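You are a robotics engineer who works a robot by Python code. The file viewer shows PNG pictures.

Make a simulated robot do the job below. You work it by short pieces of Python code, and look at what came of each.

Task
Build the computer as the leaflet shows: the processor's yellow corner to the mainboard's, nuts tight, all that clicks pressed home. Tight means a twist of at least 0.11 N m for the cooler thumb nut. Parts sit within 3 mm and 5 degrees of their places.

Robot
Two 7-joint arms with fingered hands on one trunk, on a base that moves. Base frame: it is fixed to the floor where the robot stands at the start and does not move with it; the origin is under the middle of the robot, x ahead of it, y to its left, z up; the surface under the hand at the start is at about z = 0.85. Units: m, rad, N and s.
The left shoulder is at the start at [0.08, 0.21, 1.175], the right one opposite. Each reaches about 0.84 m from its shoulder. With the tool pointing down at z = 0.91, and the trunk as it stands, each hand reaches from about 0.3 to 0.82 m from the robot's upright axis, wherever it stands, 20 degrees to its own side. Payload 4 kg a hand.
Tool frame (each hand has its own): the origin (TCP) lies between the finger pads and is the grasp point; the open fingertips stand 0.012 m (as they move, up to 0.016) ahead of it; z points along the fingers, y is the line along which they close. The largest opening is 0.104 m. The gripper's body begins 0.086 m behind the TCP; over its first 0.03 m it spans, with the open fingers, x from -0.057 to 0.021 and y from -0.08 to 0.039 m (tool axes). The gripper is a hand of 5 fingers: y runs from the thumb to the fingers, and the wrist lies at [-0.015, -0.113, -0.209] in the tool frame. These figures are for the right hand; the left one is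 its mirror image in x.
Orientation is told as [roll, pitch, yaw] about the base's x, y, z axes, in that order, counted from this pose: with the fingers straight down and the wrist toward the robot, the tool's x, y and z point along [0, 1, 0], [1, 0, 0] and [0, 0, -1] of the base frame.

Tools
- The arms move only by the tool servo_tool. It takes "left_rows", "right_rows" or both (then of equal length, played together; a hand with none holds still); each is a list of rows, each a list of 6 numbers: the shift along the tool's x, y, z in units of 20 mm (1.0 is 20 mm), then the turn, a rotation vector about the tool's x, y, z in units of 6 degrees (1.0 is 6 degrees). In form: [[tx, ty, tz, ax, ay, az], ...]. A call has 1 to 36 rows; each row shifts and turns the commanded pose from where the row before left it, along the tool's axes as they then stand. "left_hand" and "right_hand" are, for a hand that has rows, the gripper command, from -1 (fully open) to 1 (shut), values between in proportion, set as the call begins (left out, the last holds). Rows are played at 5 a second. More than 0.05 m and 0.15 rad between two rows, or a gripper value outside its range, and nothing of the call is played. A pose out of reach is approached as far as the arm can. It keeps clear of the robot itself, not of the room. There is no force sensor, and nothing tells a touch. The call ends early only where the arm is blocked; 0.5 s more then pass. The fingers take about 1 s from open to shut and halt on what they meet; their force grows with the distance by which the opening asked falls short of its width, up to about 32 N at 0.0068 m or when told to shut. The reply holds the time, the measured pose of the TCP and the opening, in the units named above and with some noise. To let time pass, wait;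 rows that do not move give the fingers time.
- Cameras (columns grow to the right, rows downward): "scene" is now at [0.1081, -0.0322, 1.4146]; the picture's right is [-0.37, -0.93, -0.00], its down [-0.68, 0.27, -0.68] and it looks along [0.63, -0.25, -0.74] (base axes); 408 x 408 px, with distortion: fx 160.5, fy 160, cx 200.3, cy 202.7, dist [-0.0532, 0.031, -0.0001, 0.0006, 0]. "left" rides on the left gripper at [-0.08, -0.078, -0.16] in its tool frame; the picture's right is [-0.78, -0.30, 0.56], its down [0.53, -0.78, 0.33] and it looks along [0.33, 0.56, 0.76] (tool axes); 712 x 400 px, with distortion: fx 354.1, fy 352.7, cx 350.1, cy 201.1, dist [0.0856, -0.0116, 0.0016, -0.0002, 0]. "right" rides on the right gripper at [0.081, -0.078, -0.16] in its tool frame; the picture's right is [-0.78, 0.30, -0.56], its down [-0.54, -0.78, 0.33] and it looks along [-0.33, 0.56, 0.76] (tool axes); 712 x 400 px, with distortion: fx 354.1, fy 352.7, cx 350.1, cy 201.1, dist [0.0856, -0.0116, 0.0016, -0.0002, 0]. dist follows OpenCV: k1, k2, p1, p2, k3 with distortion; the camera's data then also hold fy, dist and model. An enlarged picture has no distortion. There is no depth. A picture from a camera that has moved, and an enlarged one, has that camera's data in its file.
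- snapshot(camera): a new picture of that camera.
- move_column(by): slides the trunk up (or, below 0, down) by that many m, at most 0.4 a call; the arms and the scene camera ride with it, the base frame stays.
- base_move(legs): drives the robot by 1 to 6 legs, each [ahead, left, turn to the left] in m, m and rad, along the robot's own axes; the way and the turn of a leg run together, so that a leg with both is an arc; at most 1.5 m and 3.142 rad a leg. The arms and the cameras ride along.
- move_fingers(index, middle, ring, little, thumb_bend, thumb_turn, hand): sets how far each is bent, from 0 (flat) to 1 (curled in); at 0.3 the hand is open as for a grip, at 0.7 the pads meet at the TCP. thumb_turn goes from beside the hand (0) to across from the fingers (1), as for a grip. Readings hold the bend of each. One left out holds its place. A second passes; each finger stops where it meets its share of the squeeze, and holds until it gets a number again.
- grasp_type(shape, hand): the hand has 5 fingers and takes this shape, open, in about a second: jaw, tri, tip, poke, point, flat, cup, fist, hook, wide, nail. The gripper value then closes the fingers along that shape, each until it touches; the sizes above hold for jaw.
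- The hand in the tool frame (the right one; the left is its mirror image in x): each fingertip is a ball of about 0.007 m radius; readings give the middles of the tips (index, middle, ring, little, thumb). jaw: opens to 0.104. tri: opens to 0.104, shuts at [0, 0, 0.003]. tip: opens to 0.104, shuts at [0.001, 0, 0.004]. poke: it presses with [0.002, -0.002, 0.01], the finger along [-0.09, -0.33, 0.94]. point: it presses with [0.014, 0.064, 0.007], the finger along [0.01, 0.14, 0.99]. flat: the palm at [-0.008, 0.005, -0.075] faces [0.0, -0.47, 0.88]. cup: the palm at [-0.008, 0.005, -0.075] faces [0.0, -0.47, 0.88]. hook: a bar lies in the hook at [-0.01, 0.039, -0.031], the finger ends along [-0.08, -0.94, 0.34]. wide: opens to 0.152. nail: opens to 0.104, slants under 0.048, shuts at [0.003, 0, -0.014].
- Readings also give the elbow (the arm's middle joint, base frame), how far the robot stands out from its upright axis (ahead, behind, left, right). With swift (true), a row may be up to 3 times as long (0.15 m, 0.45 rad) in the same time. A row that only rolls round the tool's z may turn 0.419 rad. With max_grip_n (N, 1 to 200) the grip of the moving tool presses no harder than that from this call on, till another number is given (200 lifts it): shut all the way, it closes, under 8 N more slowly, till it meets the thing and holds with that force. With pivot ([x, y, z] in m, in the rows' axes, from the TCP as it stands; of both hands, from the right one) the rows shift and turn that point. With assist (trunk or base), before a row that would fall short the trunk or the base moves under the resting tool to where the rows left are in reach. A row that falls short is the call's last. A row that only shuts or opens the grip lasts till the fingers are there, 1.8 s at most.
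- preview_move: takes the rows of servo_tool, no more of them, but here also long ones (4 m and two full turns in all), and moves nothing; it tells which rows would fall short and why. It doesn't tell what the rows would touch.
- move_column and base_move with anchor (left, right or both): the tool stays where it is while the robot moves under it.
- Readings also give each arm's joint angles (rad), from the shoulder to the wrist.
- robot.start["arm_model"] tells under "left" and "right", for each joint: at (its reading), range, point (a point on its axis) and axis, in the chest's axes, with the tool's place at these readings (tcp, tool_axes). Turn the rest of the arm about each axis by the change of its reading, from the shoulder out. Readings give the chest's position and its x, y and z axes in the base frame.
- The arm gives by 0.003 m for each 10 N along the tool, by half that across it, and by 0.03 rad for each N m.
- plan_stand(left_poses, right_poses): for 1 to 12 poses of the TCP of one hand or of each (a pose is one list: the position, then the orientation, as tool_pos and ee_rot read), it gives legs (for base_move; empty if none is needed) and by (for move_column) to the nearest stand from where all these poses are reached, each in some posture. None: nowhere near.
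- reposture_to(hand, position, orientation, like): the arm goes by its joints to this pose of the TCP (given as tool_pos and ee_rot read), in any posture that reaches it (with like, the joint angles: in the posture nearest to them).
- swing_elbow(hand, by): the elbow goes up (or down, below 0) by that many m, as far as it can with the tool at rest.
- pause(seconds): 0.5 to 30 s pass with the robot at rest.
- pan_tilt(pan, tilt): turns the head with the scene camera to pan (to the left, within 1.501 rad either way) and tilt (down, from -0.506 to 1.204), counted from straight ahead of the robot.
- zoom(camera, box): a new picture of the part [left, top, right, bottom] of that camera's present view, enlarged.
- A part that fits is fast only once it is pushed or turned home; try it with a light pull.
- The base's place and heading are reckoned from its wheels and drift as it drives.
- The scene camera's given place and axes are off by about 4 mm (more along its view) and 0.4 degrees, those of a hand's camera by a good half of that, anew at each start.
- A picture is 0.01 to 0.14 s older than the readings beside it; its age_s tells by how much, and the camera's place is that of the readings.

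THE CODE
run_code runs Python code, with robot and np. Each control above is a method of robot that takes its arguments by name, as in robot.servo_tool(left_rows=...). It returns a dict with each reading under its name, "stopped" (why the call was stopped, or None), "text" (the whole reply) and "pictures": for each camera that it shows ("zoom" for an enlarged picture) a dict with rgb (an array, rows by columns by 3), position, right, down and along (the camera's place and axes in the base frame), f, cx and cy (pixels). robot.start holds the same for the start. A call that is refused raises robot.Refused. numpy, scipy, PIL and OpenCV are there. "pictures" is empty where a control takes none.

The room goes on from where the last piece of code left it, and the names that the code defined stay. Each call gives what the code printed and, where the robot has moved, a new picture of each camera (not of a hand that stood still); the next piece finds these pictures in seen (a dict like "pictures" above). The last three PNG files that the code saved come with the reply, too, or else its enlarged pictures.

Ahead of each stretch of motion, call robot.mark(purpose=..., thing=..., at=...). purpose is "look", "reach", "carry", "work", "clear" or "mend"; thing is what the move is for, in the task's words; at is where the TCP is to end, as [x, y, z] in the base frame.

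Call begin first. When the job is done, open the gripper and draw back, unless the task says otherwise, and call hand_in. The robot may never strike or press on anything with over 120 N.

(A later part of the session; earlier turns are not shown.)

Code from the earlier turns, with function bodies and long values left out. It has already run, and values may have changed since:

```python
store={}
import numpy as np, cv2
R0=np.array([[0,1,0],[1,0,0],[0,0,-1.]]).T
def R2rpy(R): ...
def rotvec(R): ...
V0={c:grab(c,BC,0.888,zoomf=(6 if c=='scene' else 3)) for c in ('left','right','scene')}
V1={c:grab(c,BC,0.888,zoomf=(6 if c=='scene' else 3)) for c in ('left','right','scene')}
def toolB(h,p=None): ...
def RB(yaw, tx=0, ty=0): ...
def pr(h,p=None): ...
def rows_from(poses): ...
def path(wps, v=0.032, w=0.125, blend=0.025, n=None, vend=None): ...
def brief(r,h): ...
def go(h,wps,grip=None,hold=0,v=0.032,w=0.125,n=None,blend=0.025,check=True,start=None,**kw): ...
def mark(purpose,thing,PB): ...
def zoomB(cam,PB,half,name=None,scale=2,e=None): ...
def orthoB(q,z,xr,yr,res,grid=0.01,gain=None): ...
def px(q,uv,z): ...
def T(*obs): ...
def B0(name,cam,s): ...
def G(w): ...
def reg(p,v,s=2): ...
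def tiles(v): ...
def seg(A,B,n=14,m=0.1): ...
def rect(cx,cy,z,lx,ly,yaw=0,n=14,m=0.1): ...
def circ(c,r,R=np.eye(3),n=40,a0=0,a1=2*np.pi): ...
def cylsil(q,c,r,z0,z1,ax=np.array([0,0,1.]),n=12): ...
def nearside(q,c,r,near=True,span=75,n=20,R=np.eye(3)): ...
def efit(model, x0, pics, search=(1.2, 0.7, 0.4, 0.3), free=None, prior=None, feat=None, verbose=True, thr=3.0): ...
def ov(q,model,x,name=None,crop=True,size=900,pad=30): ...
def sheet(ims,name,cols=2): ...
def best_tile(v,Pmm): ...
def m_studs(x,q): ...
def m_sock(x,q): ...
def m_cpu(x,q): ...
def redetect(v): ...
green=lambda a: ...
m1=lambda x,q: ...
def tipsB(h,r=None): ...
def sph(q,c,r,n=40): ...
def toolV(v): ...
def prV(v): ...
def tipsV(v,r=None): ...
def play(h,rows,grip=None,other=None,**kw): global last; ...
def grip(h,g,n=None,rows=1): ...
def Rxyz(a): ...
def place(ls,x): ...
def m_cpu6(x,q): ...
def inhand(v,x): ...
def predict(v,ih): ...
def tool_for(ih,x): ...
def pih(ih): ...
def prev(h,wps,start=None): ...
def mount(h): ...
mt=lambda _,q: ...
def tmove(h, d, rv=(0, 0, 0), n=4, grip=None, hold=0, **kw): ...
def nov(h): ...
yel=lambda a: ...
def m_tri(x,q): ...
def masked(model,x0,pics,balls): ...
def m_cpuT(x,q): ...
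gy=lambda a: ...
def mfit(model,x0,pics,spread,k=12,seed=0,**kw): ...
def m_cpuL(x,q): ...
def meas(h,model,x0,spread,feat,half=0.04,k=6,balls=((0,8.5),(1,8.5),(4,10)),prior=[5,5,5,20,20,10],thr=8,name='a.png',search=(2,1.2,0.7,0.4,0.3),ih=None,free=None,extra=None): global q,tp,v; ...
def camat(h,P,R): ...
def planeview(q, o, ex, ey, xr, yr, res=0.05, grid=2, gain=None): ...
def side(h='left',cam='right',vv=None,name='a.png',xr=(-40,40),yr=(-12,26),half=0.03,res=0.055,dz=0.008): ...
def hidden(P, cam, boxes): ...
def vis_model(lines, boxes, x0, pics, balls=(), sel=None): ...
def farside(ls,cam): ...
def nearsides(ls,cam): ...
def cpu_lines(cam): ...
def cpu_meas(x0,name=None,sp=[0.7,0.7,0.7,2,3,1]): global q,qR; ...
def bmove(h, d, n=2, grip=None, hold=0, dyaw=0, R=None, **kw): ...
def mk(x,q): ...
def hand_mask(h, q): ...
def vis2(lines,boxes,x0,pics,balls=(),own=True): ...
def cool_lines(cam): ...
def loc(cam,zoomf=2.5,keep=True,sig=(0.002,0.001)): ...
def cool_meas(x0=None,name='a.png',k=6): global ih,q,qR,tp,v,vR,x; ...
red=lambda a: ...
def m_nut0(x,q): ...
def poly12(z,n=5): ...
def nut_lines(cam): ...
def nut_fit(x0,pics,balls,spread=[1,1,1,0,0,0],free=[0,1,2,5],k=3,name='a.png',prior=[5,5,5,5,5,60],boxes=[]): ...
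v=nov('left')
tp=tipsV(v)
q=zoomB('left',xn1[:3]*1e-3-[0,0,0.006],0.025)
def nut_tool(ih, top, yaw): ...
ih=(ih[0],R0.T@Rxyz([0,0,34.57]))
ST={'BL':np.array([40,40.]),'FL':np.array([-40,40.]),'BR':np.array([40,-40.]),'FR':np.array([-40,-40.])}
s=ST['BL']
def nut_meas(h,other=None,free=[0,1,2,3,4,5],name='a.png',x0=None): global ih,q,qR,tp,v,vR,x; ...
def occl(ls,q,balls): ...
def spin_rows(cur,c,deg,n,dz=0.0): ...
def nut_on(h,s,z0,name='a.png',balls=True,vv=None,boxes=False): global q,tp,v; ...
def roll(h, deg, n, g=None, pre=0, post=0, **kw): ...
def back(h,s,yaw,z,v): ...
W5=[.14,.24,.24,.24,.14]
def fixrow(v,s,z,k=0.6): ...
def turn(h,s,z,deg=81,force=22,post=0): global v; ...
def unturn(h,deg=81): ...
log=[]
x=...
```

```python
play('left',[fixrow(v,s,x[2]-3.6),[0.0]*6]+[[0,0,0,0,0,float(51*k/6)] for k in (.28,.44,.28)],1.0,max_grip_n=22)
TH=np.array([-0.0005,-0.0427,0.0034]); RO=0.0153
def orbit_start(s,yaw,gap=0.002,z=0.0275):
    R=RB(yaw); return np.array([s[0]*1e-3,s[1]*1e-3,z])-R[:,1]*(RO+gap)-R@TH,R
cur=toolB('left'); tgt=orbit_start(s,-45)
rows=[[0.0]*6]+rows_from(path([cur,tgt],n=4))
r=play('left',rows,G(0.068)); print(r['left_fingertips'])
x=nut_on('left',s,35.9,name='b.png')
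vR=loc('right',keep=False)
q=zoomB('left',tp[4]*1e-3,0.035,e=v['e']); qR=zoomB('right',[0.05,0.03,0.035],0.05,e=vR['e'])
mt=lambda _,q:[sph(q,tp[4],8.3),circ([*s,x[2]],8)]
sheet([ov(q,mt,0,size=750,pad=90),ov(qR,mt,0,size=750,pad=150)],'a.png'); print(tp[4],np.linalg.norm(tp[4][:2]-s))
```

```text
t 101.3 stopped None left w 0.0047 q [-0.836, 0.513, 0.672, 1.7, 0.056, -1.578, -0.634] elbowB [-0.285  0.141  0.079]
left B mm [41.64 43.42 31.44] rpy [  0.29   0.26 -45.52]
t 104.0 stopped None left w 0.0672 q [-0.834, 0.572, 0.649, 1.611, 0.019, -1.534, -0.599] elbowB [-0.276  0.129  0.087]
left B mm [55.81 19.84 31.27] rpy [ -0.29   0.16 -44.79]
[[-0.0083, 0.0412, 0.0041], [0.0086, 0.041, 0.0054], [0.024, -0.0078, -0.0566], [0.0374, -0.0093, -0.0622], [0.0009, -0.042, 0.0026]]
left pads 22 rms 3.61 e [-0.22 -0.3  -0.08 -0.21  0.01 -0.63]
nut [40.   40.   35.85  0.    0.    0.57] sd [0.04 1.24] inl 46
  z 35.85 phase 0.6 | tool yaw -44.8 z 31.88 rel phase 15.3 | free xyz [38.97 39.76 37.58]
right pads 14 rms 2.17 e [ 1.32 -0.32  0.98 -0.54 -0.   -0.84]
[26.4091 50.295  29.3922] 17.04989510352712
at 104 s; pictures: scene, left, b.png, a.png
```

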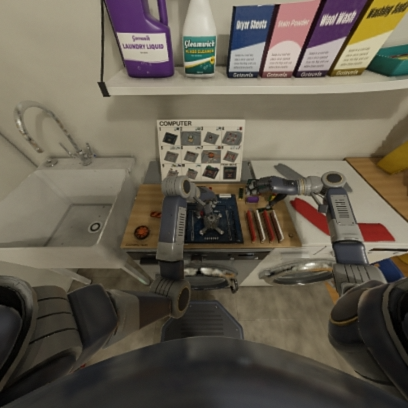

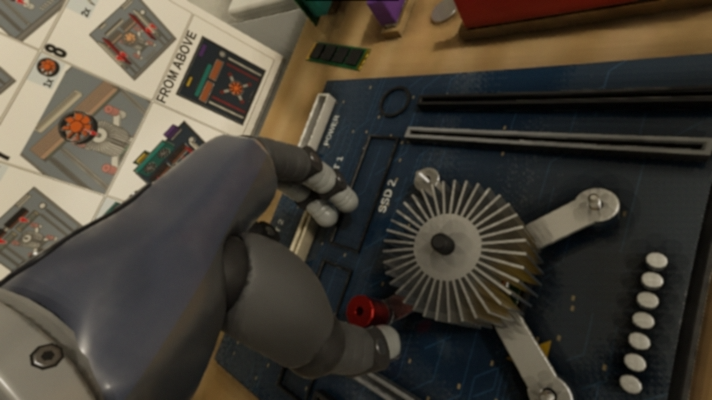

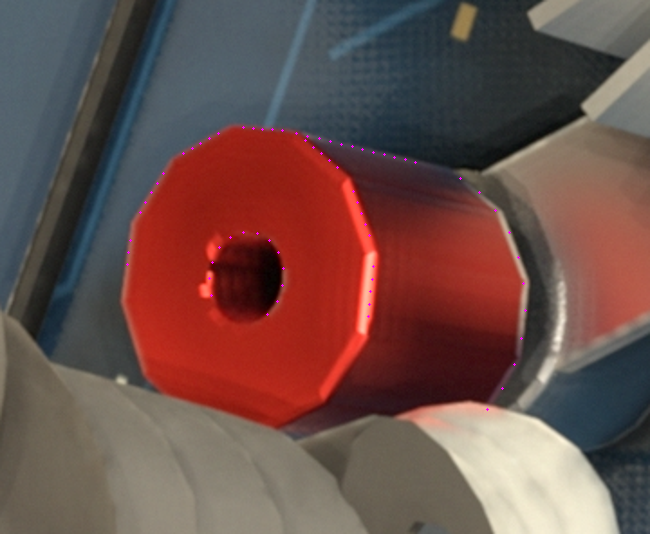

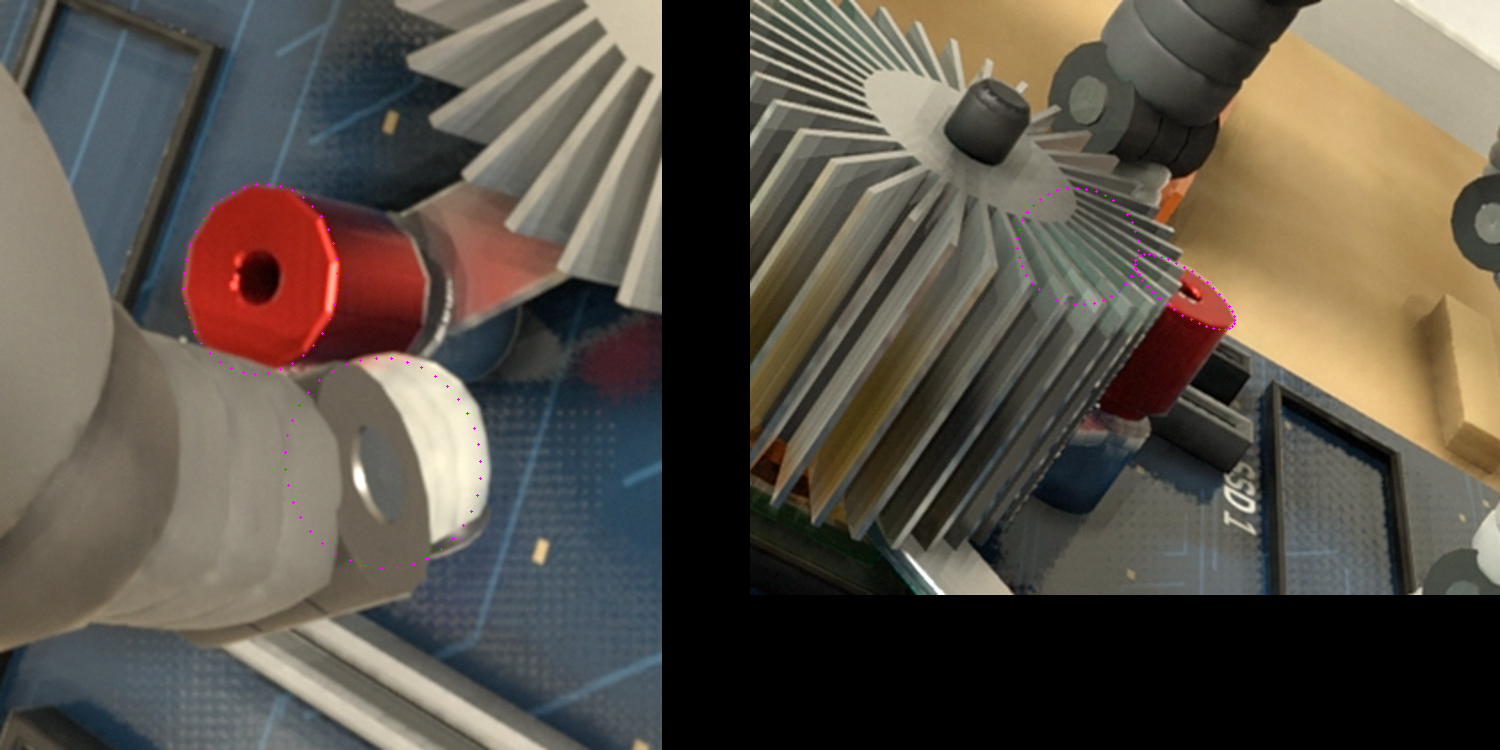

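```python
THV={'left':np.array([-0.0002,-0.0422,0.0033]),'right':np.array([0.0002,-0.0422,0.0033])}
def orbit(h,v,s,turns,ro=0.0152,z0=0.028,dz=0.0,step=24,out=0.0):
    P,R=toolV(v); th=P+R@THV[h]; c=np.array(s)*1e-3; a0=np.arctan2(*(th[:2]-c)[::-1]); n=int(round(turns*360/step))
    poses=[(P,R)]
    for k in range(n+1):
        a=a0-np.radians(step*k+(6 if k==0 else 0))*(1); rr=ro+(out if k==n else 0)
        poses.append((np.array([c[0]+rr*np.cos(a),c[1]+rr*np.sin(a),z0+dz*k/n])-R@THV[h],R))
    return play(h,rows_from(poses))
r=orbit('left',v,s,1)
x=nut_on('left',s,34.9); print(tp[4],np.linalg.norm(tp[4][:2]-s))
```

```text
t 107.4 stopped None left w 0.0679 q [-0.82, 0.571, 0.628, 1.599, 0.026, -1.525, -0.588] elbowB [-0.269  0.131  0.087]
left B mm [57.13 18.34 30.31] rpy [ -0.34  -0.   -44.62]
left pads 23 rms 2.03 e [-0.46  0.14  2.25  0.7  -1.64 -0.05]
nut [40.   40.   35.77  0.    0.    0.29] sd [0.04 1.1 ] inl 35
  z 35.77 phase 0.3 | tool yaw -44.7 z 30.52 rel phase 15.0 | free xyz [39.06 39.75 37.45]
[27.6425 46.8732 27.9577] 14.140262530617182
at 107 s; pictures: scene, a.png
```

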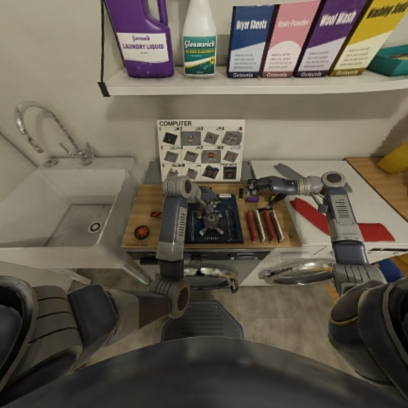

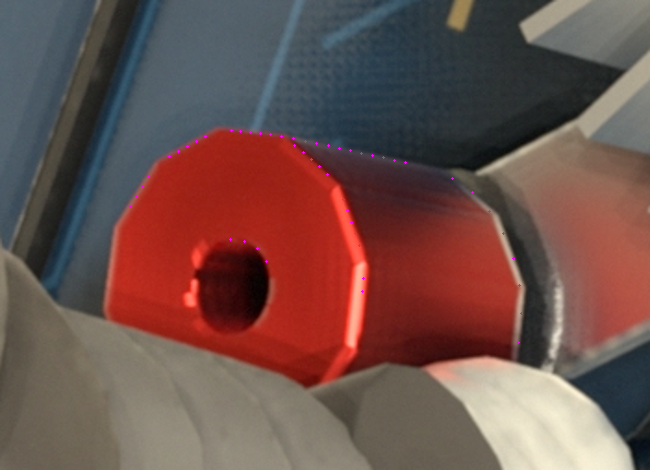

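```python
def nutside(cam,s,name='a.png',vv=None):
    vv=vv or loc(cam,keep=False); qq=zoomB(cam,np.array([*s,24])*1e-3,0.016,e=vv['e'])
    d=qq['position']*1e3-[*s,0]; d[2]=0; d/=np.linalg.norm(d); ex=np.cross([0,0,1],d)
    im=planeview(qq,[*s,0],ex,[0,0,1],(-14,14),(4,42),0.04,1)
    if name: im.save(name)
    return qq,im
qq,im=nutside('right',s); print(np.degrees(np.arctan2(qq['position'][2]-0.024,np.linalg.norm(qq['position'][:2]-s*1e-3))))
qq2,im2=nutside('right',ST['BR'],None); sheet([im,im2],'a.png')
```

```text
right pads 14 rms 2.20 e [ 1.48 -0.47  1.04 -0.53 -0.1  -0.94]
23.001363216311084
right pads 14 rms 2.19 e [ 1.48 -0.62  1.08 -0.48 -0.1  -0.94]
at 107 s; pictures: a.png
```

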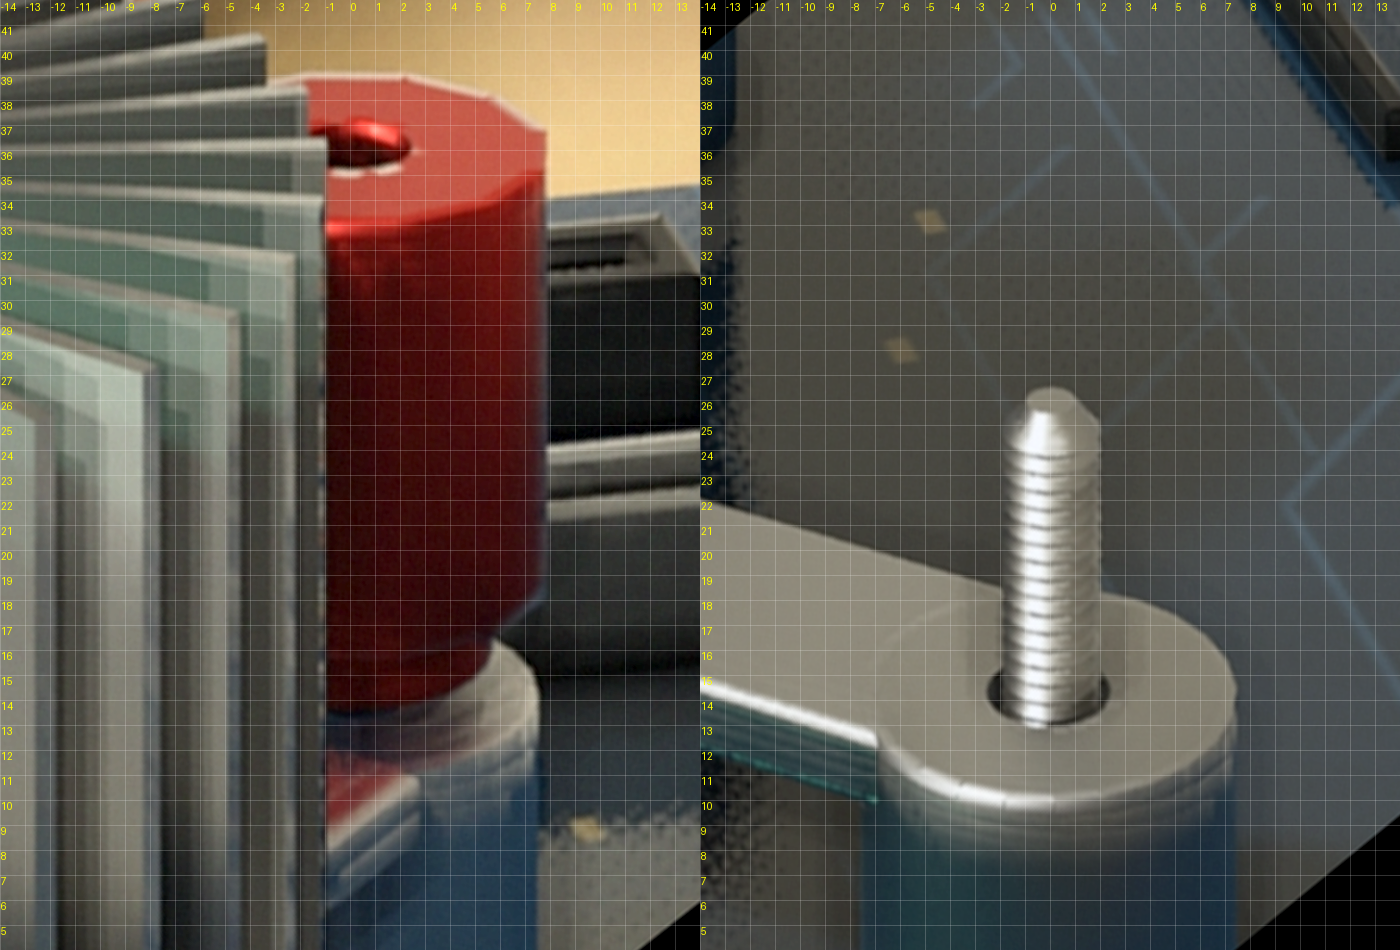

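```python
r=orbit('left',v,s,1,ro=0.0130)
x=nut_on('left',s,35.2,name='b.png'); print(tp[4],np.linalg.norm(tp[4][:2]-s),r['left_fingertips'][4])
qq,im=nutside('right',s)
```

```text
t 111.0 stopped None left w 0.0676 q [-0.827, 0.574, 0.635, 1.597, 0.021, -1.524, -0.592] elbowB [-0.271  0.128  0.089]
left B mm [57.33 17.77 30.28] rpy [ -0.37  -0.   -44.66]
left pads 22 rms 2.94 e [-0.42 -0.66  1.4  -0.04 -1.08  0.16]
nut [ 40.    40.    35.55   0.     0.   -11.86] sd [0.04 0.75] inl 32
  z 35.55 phase 18.1 | tool yaw -44.7 z 30.61 rel phase 2.8 | free xyz [39.21 39.76 37.07]
[28.5322 47.0714 28.0259] 13.47276577856298 [0.0009, -0.042, 0.0026]
right pads 14 rms 3.39 e [ 0.98 -0.46  0.78 -0.67 -0.31 -0.95]
at 111 s; pictures: scene, b.png, a.png
```

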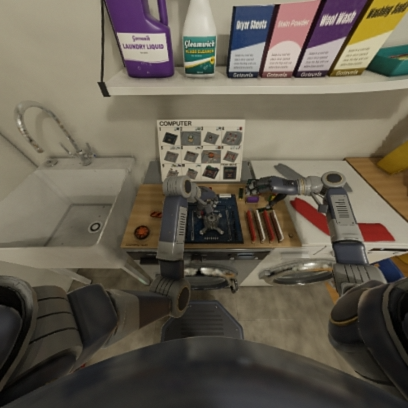

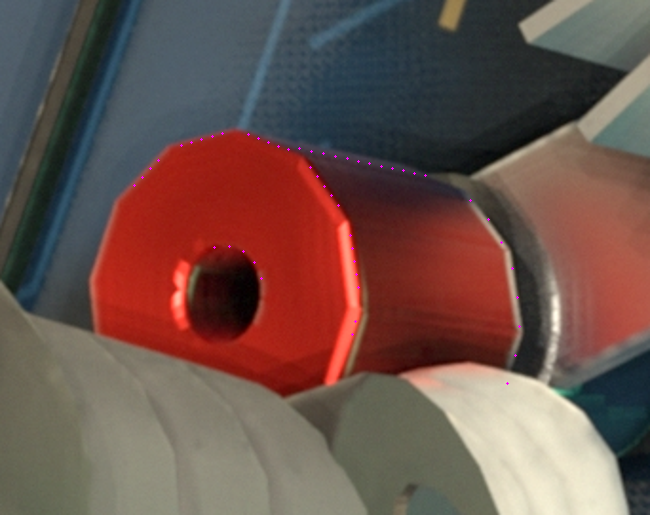

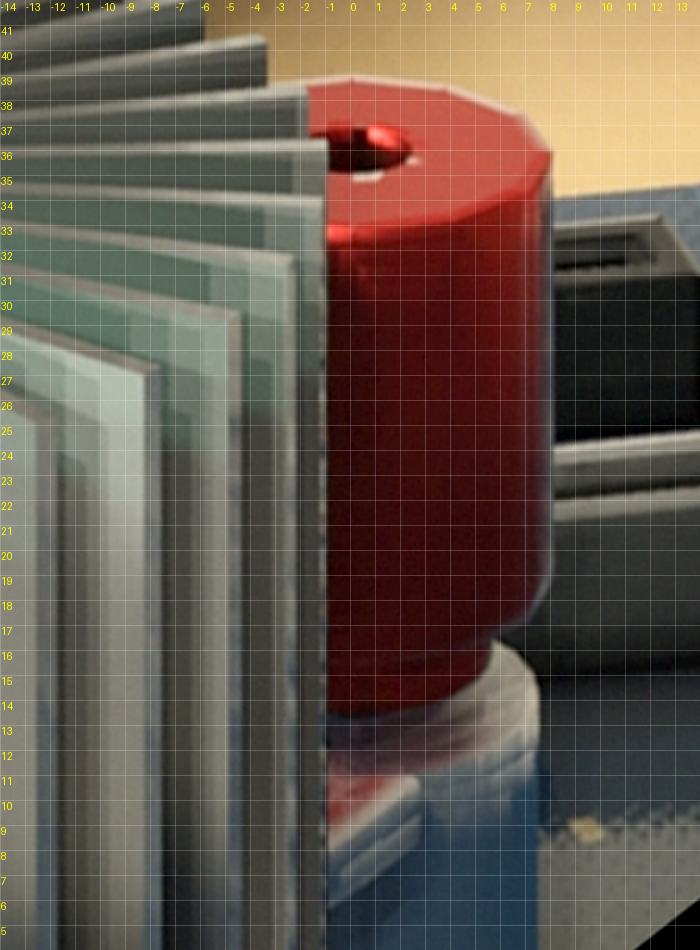

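```python
Rn=RB(-45); Pn=np.array([*s,33.0])*1e-3-Rn@np.array([0,0.001,0])
play('left',rows_from(path([toolV(v),(Pn,Rn)],n=3)))
play('left',[[0.0]*6]*3+[[0,0,0,0,0,float(31*k/6)] for k in (.5,.5)],1.0,max_grip_n=22)
unturn('left',82)
x=nut_on('left',s,35.5); log=[x]
for i in range(3):
    turn('left',s,x[2]-2.8,82); unturn('left',82); x=nut_on('left',s,x[2]-0.18); log.append(x)
qq,im=nutside('right',s,'b.png')
```

```text
t 111.8 stopped None left w 0.0673 q [-0.82, 0.51, 0.653, 1.703, 0.066, -1.576, -0.618] elbowB [-0.28   0.143  0.079]
left B mm [40.39 41.45 33.41] rpy [  0.17  -0.2  -45.18]
t 115.5 stopped None left w 0.0028 q [-0.639, 0.644, 0.616, 1.501, 0.265, -1.81, -1.15] elbowB [-0.237  0.137  0.099]
left B mm [41.66 42.06 33.5 ] rpy [  0.1   -0.32 -76.14]
t 118.0 stopped None left w 0.0188 q [-1.119, 0.504, 0.668, 1.712, -0.613, -1.487, 0.387] elbowB [-0.317  0.126  0.079]
left B mm [39.45 40.79 33.58] rpy [-0.4  -0.43  6.27]
left pads 26 rms 0.85 e [ 0.74  0.81  1.64 -1.36 -0.38 -0.06]
nut [40.   40.   35.74  0.    0.   11.61] sd [0.03 0.82] inl 85
  z 35.74 phase 11.6 | tool yaw 6.2 z 34.48 rel phase 5.5 | free xyz [39.52 39.39 36.83]
t 119.9 stopped None left w 0.0059 q [-0.644, 0.641, 0.614, 1.499, 0.26, -1.81, -1.147] elbowB [-0.236  0.139  0.098]
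left B mm [40.13 41.46 31.95] rpy [ -0.02   0.11 -76.22]
t 122.2 stopped None left w 0.0201 q [-1.108, 0.508, 0.654, 1.705, -0.607, -1.497, 0.384] elbowB [-0.317  0.125  0.077]
left B mm [39.84 41.75 33.4 ] rpy [-0.07  0.04  5.84]
left pads 25 rms 0.87 e [ 0.98  0.59 -1.24  1.4  -0.25 -1.06]
nut [40.   40.   35.56  0.    0.   21.34] sd [0.03 0.98] inl 83
  z 35.56 phase 21.3 | tool yaw 5.8 z 33.45 rel phase 15.5 | free xyz [39.29 39.13 37.1 ]
t 124.1 stopped None left w 0.0059 q [-0.646, 0.646, 0.621, 1.497, 0.258, -1.812, -1.152] elbowB [-0.237  0.138  0.098]
left B mm [40.98 41.39 32.38] rpy [ -0.12   0.06 -76.31]
t 126.4 stopped None left w 0.0202 q [-1.122, 0.517, 0.67, 1.7, -0.628, -1.496, 0.382] elbowB [-0.318  0.12   0.083]
left B mm [39.73 41.14 32.95] rpy [0.43 0.09 6.18]
left pads 25 rms 0.88 e [ 1.38  5.77 -3.74  0.14 -0.32  0.11]
nut [40.   40.   35.47  0.    0.   -2.15] sd [0.02 0.92] inl 92
  z 35.47 phase 27.8 | tool yaw 6.2 z 32.24 rel phase 21.7 | free xyz [39.47 39.36 36.59]
t 128.1 stopped None left w 0.0032 q [-0.646, 0.637, 0.618, 1.503, 0.26, -1.812, -1.148] elbowB [-0.24   0.138  0.098]
left B mm [38.43 42.38 31.43] rpy [ -0.01   0.29 -76.21]
t 130.6 stopped None left w 0.0199 q [-1.115, 0.51, 0.66, 1.705, -0.621, -1.497, 0.389] elbowB [-0.315  0.122  0.078]
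left B mm [39.24 40.65 32.45] rpy [ 0.17 -0.04  6.29]
left pads 26 rms 0.93 e [ 8.37  2.33 11.75 -0.97  1.18 -1.02]
nut [40.   40.   35.33  0.    0.   22.64] sd [0.03 0.93] inl 85
  z 35.33 phase 22.6 | tool yaw 5.5 z 33.66 rel phase 17.2 | free xyz [39.34 39.19 36.78]
right pads 13 rms 1.96 e [ 1.45 -0.56  1.06 -0.53 -0.16 -0.9 ]
at 131 s; pictures: scene, left, a.png, b.png
```

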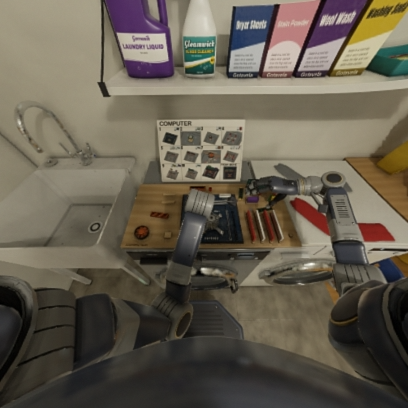

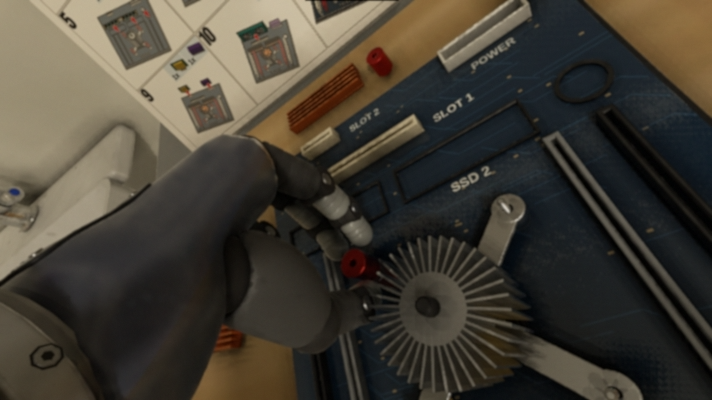

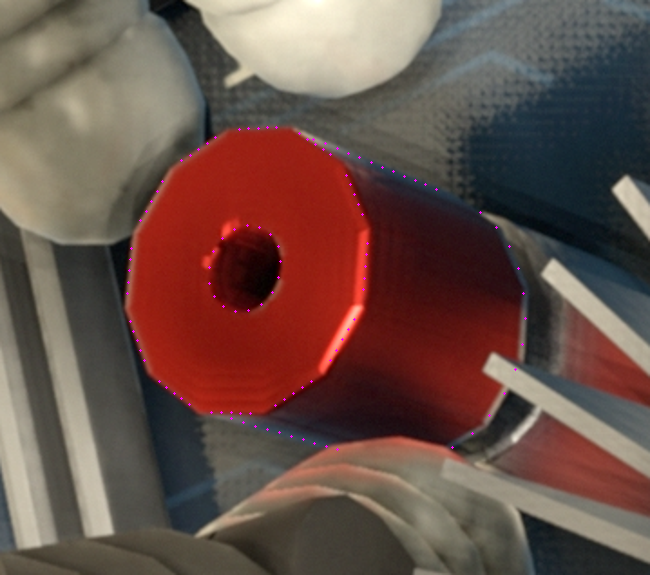

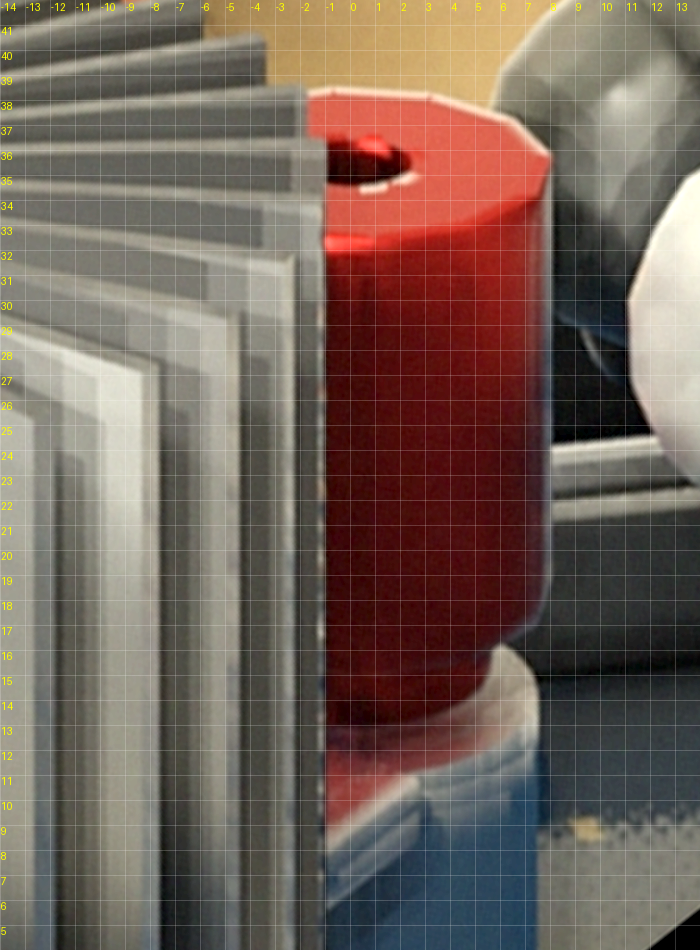

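```python
import io, contextlib
W6=[.11,.195,.195,.195,.195,.11]
def quiet(f,*a,**k):
    b=io.StringIO()
    with contextlib.redirect_stdout(b): r=f(*a,**k)
    t=b.getvalue()
    if '>>' in t or ('stopped' in t and 'stopped None' not in t): print(t)
    return r
def turn(h,s,z,deg=83,force=22,post=0,W=W6):
    r=quiet(play,h,[fixrow(v,s,z),[0.0]*6]+[[0,0,0,0,0,float(deg*k/6)] for k in W]+[[0.0]*6]*post,1.0,max_grip_n=force); return r
def unturn(h,deg=83):
    return quiet(play,h,[[0.0]*6]+[[0,0,0,0,0,float(-deg*k/6)] for k in W5],G(0.020))
def cycle(h,s,x,force=22,deg=83,post=0,W=W6):
    r1=turn(h,s,x[2]-3.0,deg,force,post,W); P1,R1=toolB(h); r2=unturn(h,deg); x2=quiet(nut_on,h,s,x[2]-0.15); P,R=toolV(v)
    print('t %.1f w %.1f end'%(r2['t'],r1[h+'_gripper_width']*1e3),np.round(P1*1e3,1),'yaw %.1f'%np.degrees(R2rpy(R1)[2]),'| back',np.round(P*1e3,1),'yaw %.1f'%np.degrees(R2rpy(R)[2]),'| nut z %.2f phase %.1f dph %.1f'%(x2[2],x2[5]%30,(x2[5]-x[5]+15)%30-15))
    return x2
for i in range(6):
    x=cycle('left',s,x)
qq,im=nutside('right',s,'b.png')
```

```text
t 135.2 w 6.3 end [40.3 40.6 30.5] yaw -77.4 | back [38.5 40.3 32.5] yaw 5.7 | nut z 35.23 phase 14.4 dph -8.2
t 139.5 w 6.4 end [40.1 40.9 30.7] yaw -77.0 | back [39.3 39.8 32.4] yaw 6.0 | nut z 35.05 phase 27.0 dph 12.6
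t 144.9 w 7.0 end [42.2 41.3 31.6] yaw -77.2 | back [39.4 39.3 32. ] yaw 5.9 | nut z 34.90 phase 24.3 dph -2.7
t 149.5 w 5.5 end [39.2 41.9 30.9] yaw -77.2 | back [39.2 40.4 31.8] yaw 5.7 | nut z 34.72 phase 7.2 dph 12.9
t 154.7 w 6.2 end [40.8 41.9 30.3] yaw -77.3 | back [38.8 39.8 32. ] yaw 5.8 | nut z 34.60 phase 0.1 dph -7.2
t 159.6 w 4.5 end [40.6 41.9 32.3] yaw -76.9 | back [39.1 40.2 31.6] yaw 4.7 | nut z 34.50 phase 6.5 dph 6.4
right pads 13 rms 2.00 e [ 1.13 -0.29  1.04 -0.7  -0.27 -0.76]
at 160 s; pictures: scene, left, a.png, b.png
```

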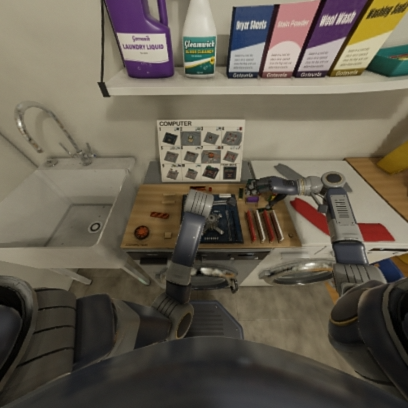

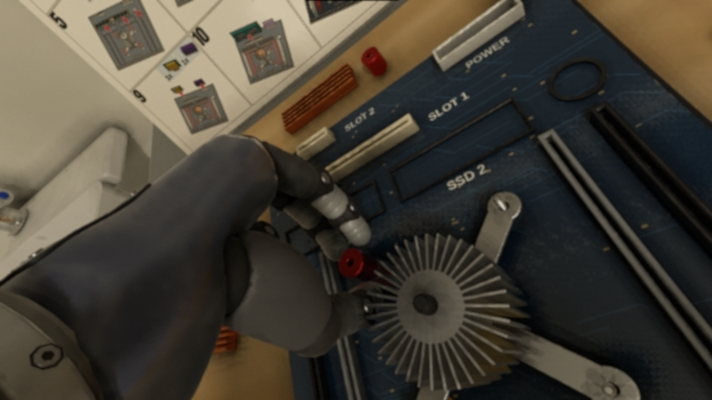

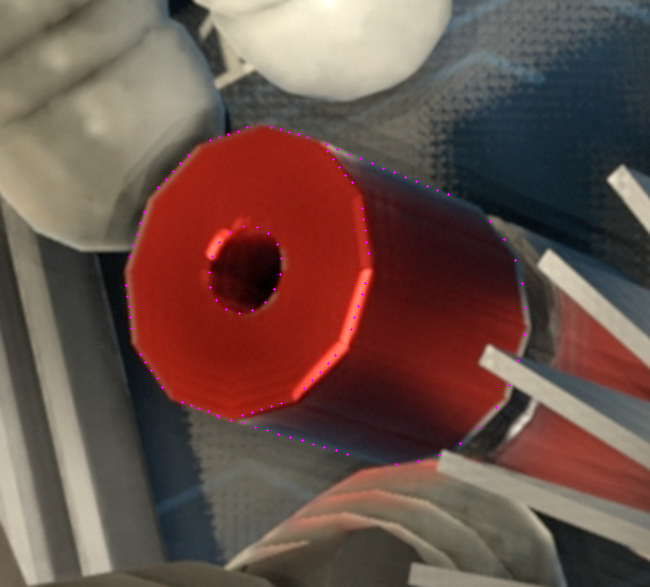

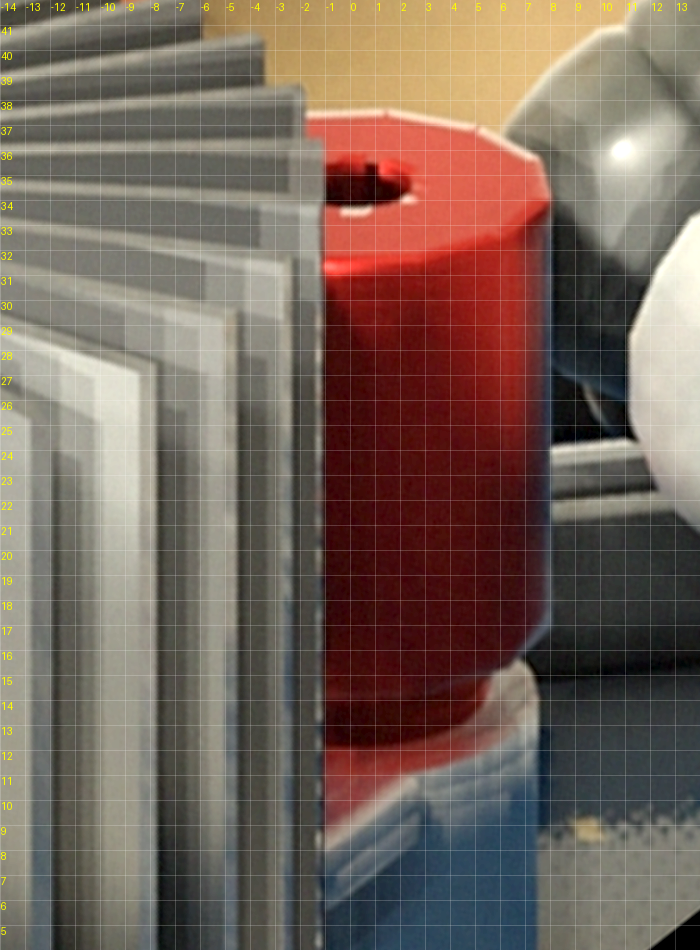

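```python
def unturn(h,deg=83):
    return quiet(play,h,[[0.0]*6]+[[0,0,0,0,0,float(-deg*k/6)] for k in W5],G(0.0185))
def cycle(h,s,x,force=22,deg=83,post=0,W=W6,backdeg=None):
    r1=turn(h,s,x[2]-3.0,deg,force,post,W); P1,R1=toolB(h); r2=unturn(h,backdeg or deg); x2=quiet(nut_on,h,s,x[2]-0.1); P,R=toolV(v)
    print('t %.1f w %.1f end'%(r2['t'],r1[h+'_gripper_width']*1e3),np.round(P1*1e3,1),'yaw %.1f'%np.degrees(R2rpy(R1)[2]),'| back',np.round(P*1e3,1),'yaw %.1f'%np.degrees(R2rpy(R)[2]),'| nut z %.2f phase %.1f dph %.1f'%(x2[2],x2[5]%30,(x2[5]-x[5]+15)%30-15))
    return x2
x=cycle('left',s,x,40,83,backdeg=80)
x=cycle('left',s,x,40,80)
qq,im=nutside('right',s,'b.png')
```

```text
t 164.8 w 5.0 end [41.2 37.3 28.3] yaw -77.5 | back [39.8 39.2 32. ] yaw 2.6 | nut z 34.51 phase 15.1 dph 8.6
t 169.4 w 3.1 end [40.2 43.2 30.1] yaw -77.2 | back [39.6 39.3 31.6] yaw 2.4 | nut z 34.52 phase 14.1 dph -1.1
right pads 12 rms 1.95 e [-1.8   2.87  2.28 -0.77 -0.11 -1.38]
at 169 s; pictures: scene, left, a.png, b.png
```

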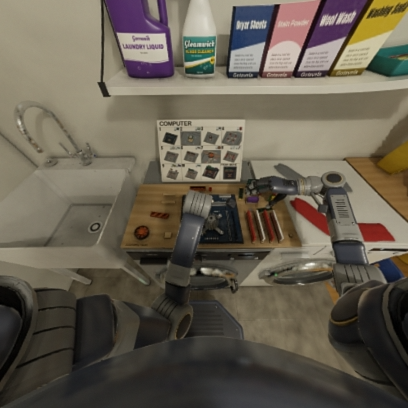

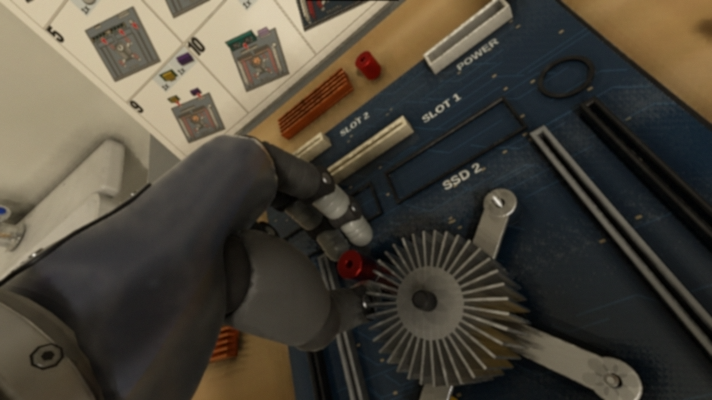

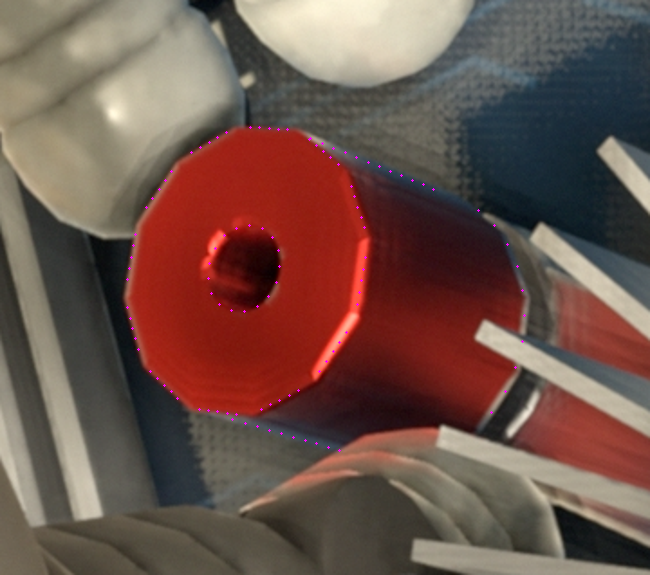

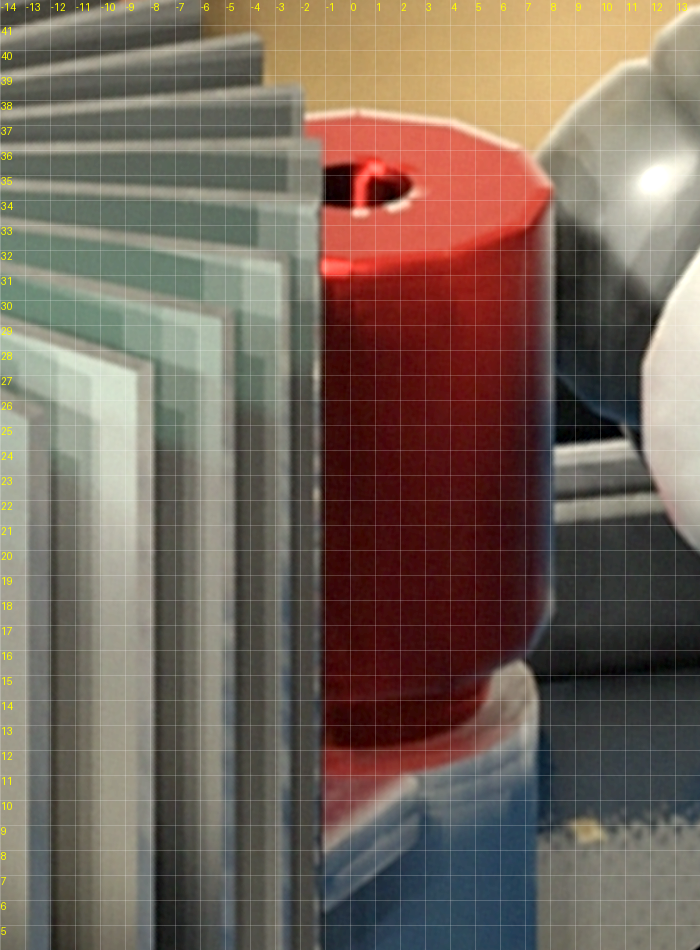

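```python
vL=loc('left'); vR=loc('right')
q=zoomB('left',[0.208,-0.008,-0.005],0.02,e=vL['e']); qR=zoomB('right',[0.208,-0.008,-0.005],0.02,e=vR['e'])
r3=reg(store['r3'],V0['right'],2.5); sb=reg(store['s_board'],V0['scene'],3)
X=T((r3,(800,285)),(sb,(546,133))); print(X)
xn2=nut_fit([*X[0],0,0,0],[q,qR],[],name='a.png')
sl=reg(store['s_left'],V0['scene'],3); sr=reg(store['s_right'],V0['scene'],3); r1=reg(store['r1'],V0['right'],2.5); lf=reg(store['leaf1'],V1['left'],2.2)
print('leaflet BR',T((sr,(106,288)),(r1,(957,130)),(lf,(1305,333))))
sh=reg(store['s_shelf'],V0['scene'],2.5); print('leaflet TR',T((sh,(472,395)),(r3,(1668,72))))
o=orthoB(zoomB('left',[0.2,0.03,-0.01],0.07,e=vL['e']),-0.003,(0.17,0.26),(-0.04,0.11),0.00015); o.save('b.png')
print(prev('left',[([0.04,0.04,0.08],2),([0.2,-0.008,0.05],0),([0.208,-0.008,0.002],0),([0.2,-0.008,0.08],0),([0.05,0.06,0.09],45),([-0.04,0.045,0.08],92),([-0.04,0.04,0.031],92),([-0.04,0.04,0.031],50),([-0.04,0.04,0.031],11)]))
```

```text
left pads 26 rms 1.20 e [ 5.86  6.69  4.54 -1.48 -0.22 -1.05]
right pads 12 rms 1.93 e [-1.68  2.93  2.43 -0.78 -0.06 -1.38]
(array([207.47,  -7.35,   4.77]), array([0.1, 0.1]))
nut [209.22  -8.67   3.9    0.     0.    31.58] sd [0.03 0.01 0.02 0.35] inl 163
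leaflet BR (array([ 283.02, -171.58,  -21.98]), array([0.34, 0.44, 0.43]))
leaflet TR (array([ 437.43, -170.95,  236.33]), array([0.51, 0.51]))
every row is in reach
at 169 s; pictures: scene, a.png, b.png
```

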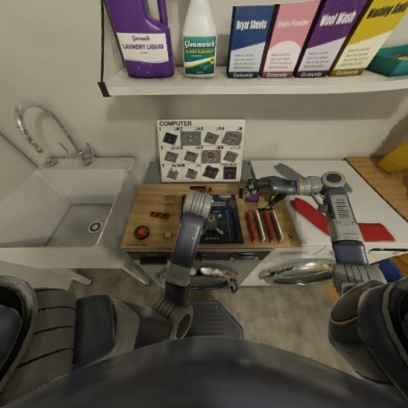

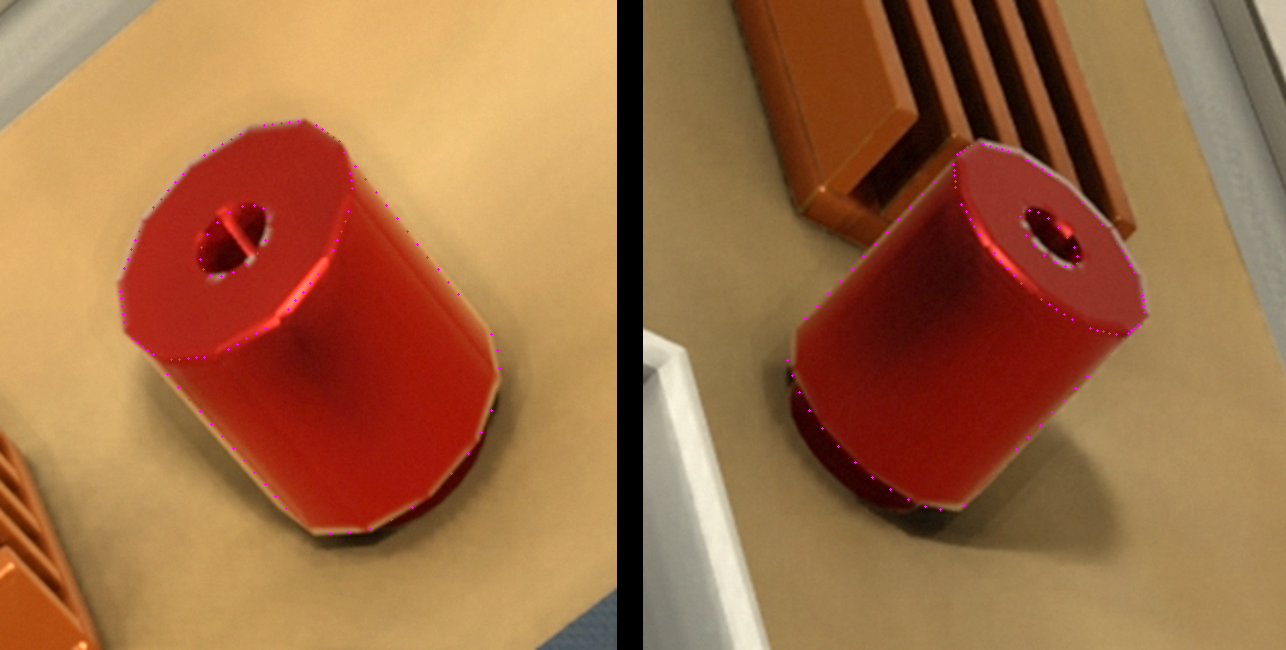

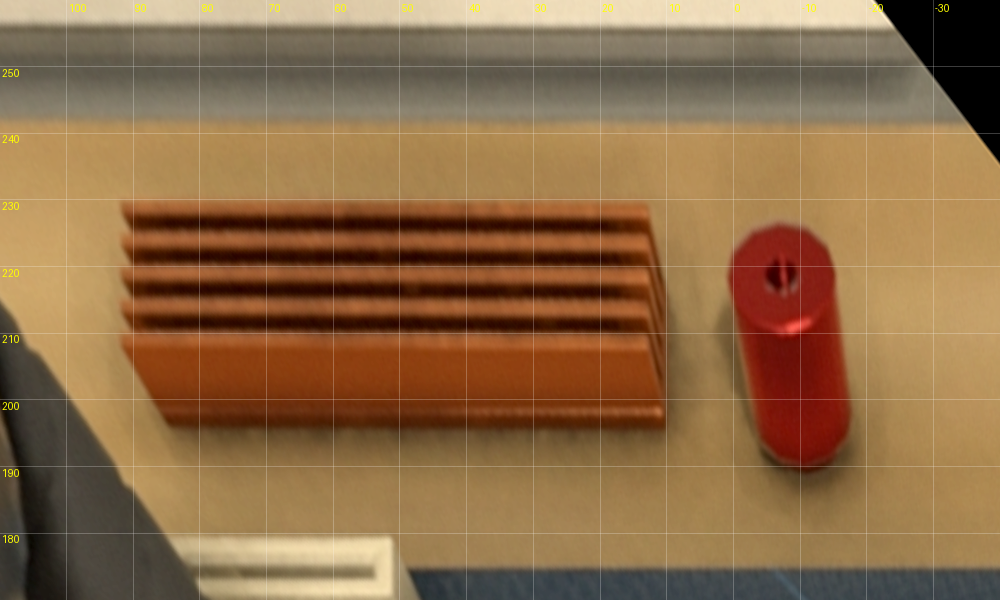

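```python
NUT_IH=np.array([0.0,0.0010,-0.0022])
Rg=RB(0); Pg=xn2[:3]*1e-3-Rg@NUT_IH
mark('reach','cooler thumb nut',Pg)
P,R=toolV(vL)
r=go('left',[(P+[0.002,0.002,0.03],Rg),(Pg+[-0.02,0.005,0.05],Rg),(Pg+[0,0,0.02],Rg)],start=(P,R),grip=G(0.024),blend=0.015)
def nut_pick(h,xn,Rg,w=0.026,force=7):
    global v,tp,q,x,ih
    v=loc(h); tp=tipsV(v); q=zoomB(h,xn[:3]*1e-3-[0,0,0.006],0.02,e=v['e'])
    x=nut_fit(xn,[q],[(tp[0],7),(tp[1],7),(tp[4],9)],free=[0,1,5],name='b.png'); prV(v)
    Pg=x[:3]*1e-3-Rg@NUT_IH
    go(h,[(Pg,Rg)],start=toolV(v),n=4,check=False)
    v=loc(h); tp=tipsV(v); q=zoomB(h,xn[:3]*1e-3-[0,0,0.006],0.02,e=v['e'])
    x=nut_fit(x,[q],[(tp[0],7),(tp[1],7),(tp[4],9)],free=[0,1,5]); ih=inhand(v,x); pih(ih)
nut_pick('left',xn2,Rg)
```

```text
t 171.5 stopped None left w 0.0226 q [-0.731, 0.977, 0.614, 0.878, -0.689, -1.117, 0.302] elbowB [-0.195  0.078  0.168]
left B mm [207.14  -7.06  19.7 ] rpy [0.2  0.32 0.23]
left pads 6 rms 1.36 e [ 1.29  0.36  4.04  0.23 -0.83 -0.17]
nut [209.27  -8.43   3.9    0.     0.    32.71] sd [0.02 0.02 0.92] inl 77
left by pads: B mm [207.86  -7.8   20.05] rpy [0.28 0.35 0.  ]
t 172.6 stopped None left w 0.0226 q [-0.726, 0.949, 0.616, 0.855, -0.681, -1.065, 0.323] elbowB [-0.195  0.085  0.159]
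left B mm [207.33  -7.89   3.06] rpy [-0.25 -0.12  0.3 ]
left pads 5 rms 1.39 e [ 2.56  0.96  3.17  0.5  -0.5   1.55]
nut [209.35  -8.4    3.9    0.     0.    32.59] sd [0.02 0.01 1.  ] inl 81
in hand mm [-0.09  0.51 -2.08] rot [ 0.28 -0.01 32.53]
at 173 s; pictures: scene, left, b.png, a.png
```

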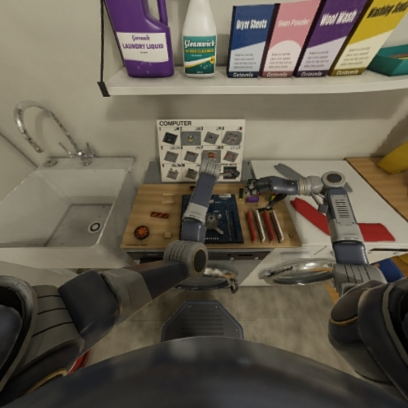

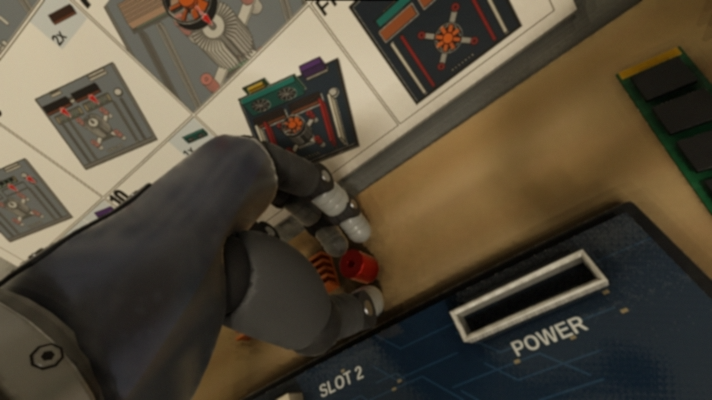

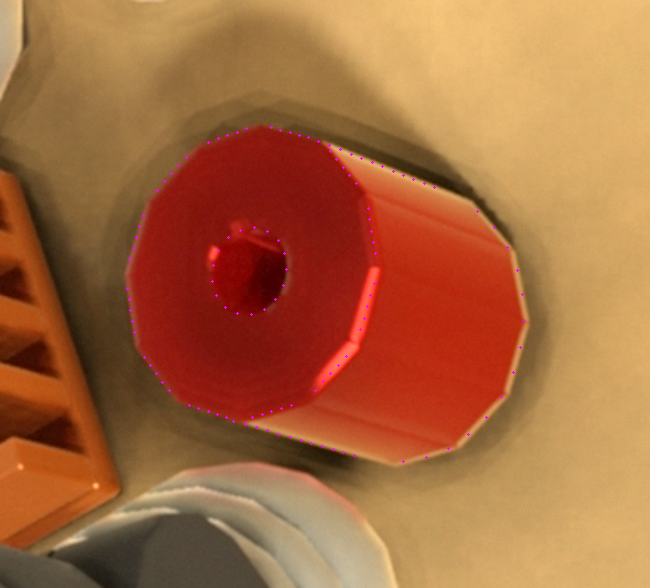

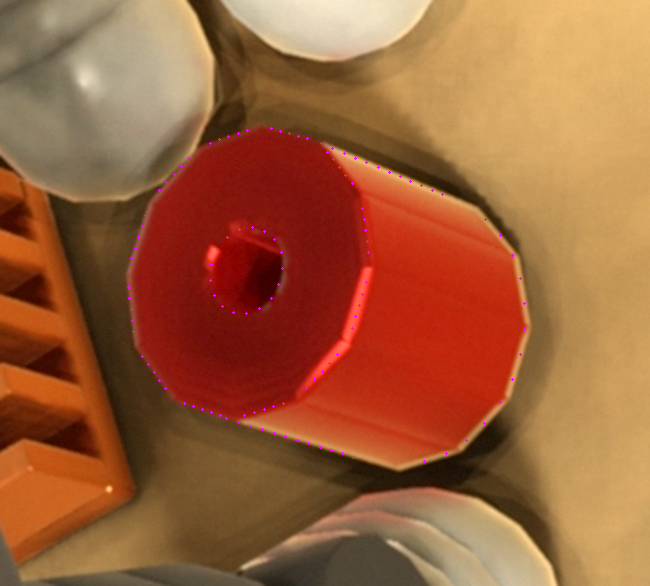

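```python
r=grip('left',1.0,6)
ih=(np.array([0.0001,0.001,-0.0022]),ih[1]); ih=(ih[0],R0.T@Rxyz([0,0,32.5]))
s=ST['FL']; Y0=91
mark('carry','cooler thumb nut',nut_tool(ih,[*s,36.8],Y0)[0])
r=go('left',[nut_tool(ih,[205,-6,55],0),nut_tool(ih,[70,50,92],50),nut_tool(ih,[-42,43,88],Y0),nut_tool(ih,[*s,49],Y0)],start=toolV(v),blend=0.018)
nut_meas('left','right'); print('mouth',place([np.array([[0,0,-20.]])],x)[0])
```

```text
t 173.7 stopped None left w 0.01 q [-0.726, 0.949, 0.616, 0.855, -0.681, -1.065, 0.323] elbowB [-0.195  0.085  0.159]
left B mm [207.33  -7.81   3.  ] rpy [-0.22 -0.12  0.29]
   tips [-0.0082, 0.0125, 0.0044] [0.0092, 0.0119, 0.003] [-0.0002, -0.0108, 0.0033]
t 177.7 stopped None left w 0.0087 q [-1.419, 1.072, 1.218, 1.297, -1.635, -1.876, 1.707] elbowB [-0.346 -0.011  0.199]
left B mm [-41.42  37.29  47.39] rpy [ 0.02 -0.06 91.43]
left pads 11 rms 3.59 e [ 2.81  0.72  4.35  1.27  0.17 -1.  ]
left by pads: B mm [-39.93  36.74  47.49] rpy [ 0.08 -0.08 91.13]
right pads 14 rms 1.85 e [-1.74  2.93  2.79 -1.16  0.13 -0.82]
nut [-39.58  39.51  50.31   3.75  -0.19 132.51] sd [0.03 0.03 0.05 0.18 0.19 0.66] inl 93
in hand mm [-0.4   2.77 -2.82] rot [ 3.74 -0.08 41.38]
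mouth [[-40.5864  38.6762  30.3574]]
at 178 s; pictures: scene, left, a.png
```

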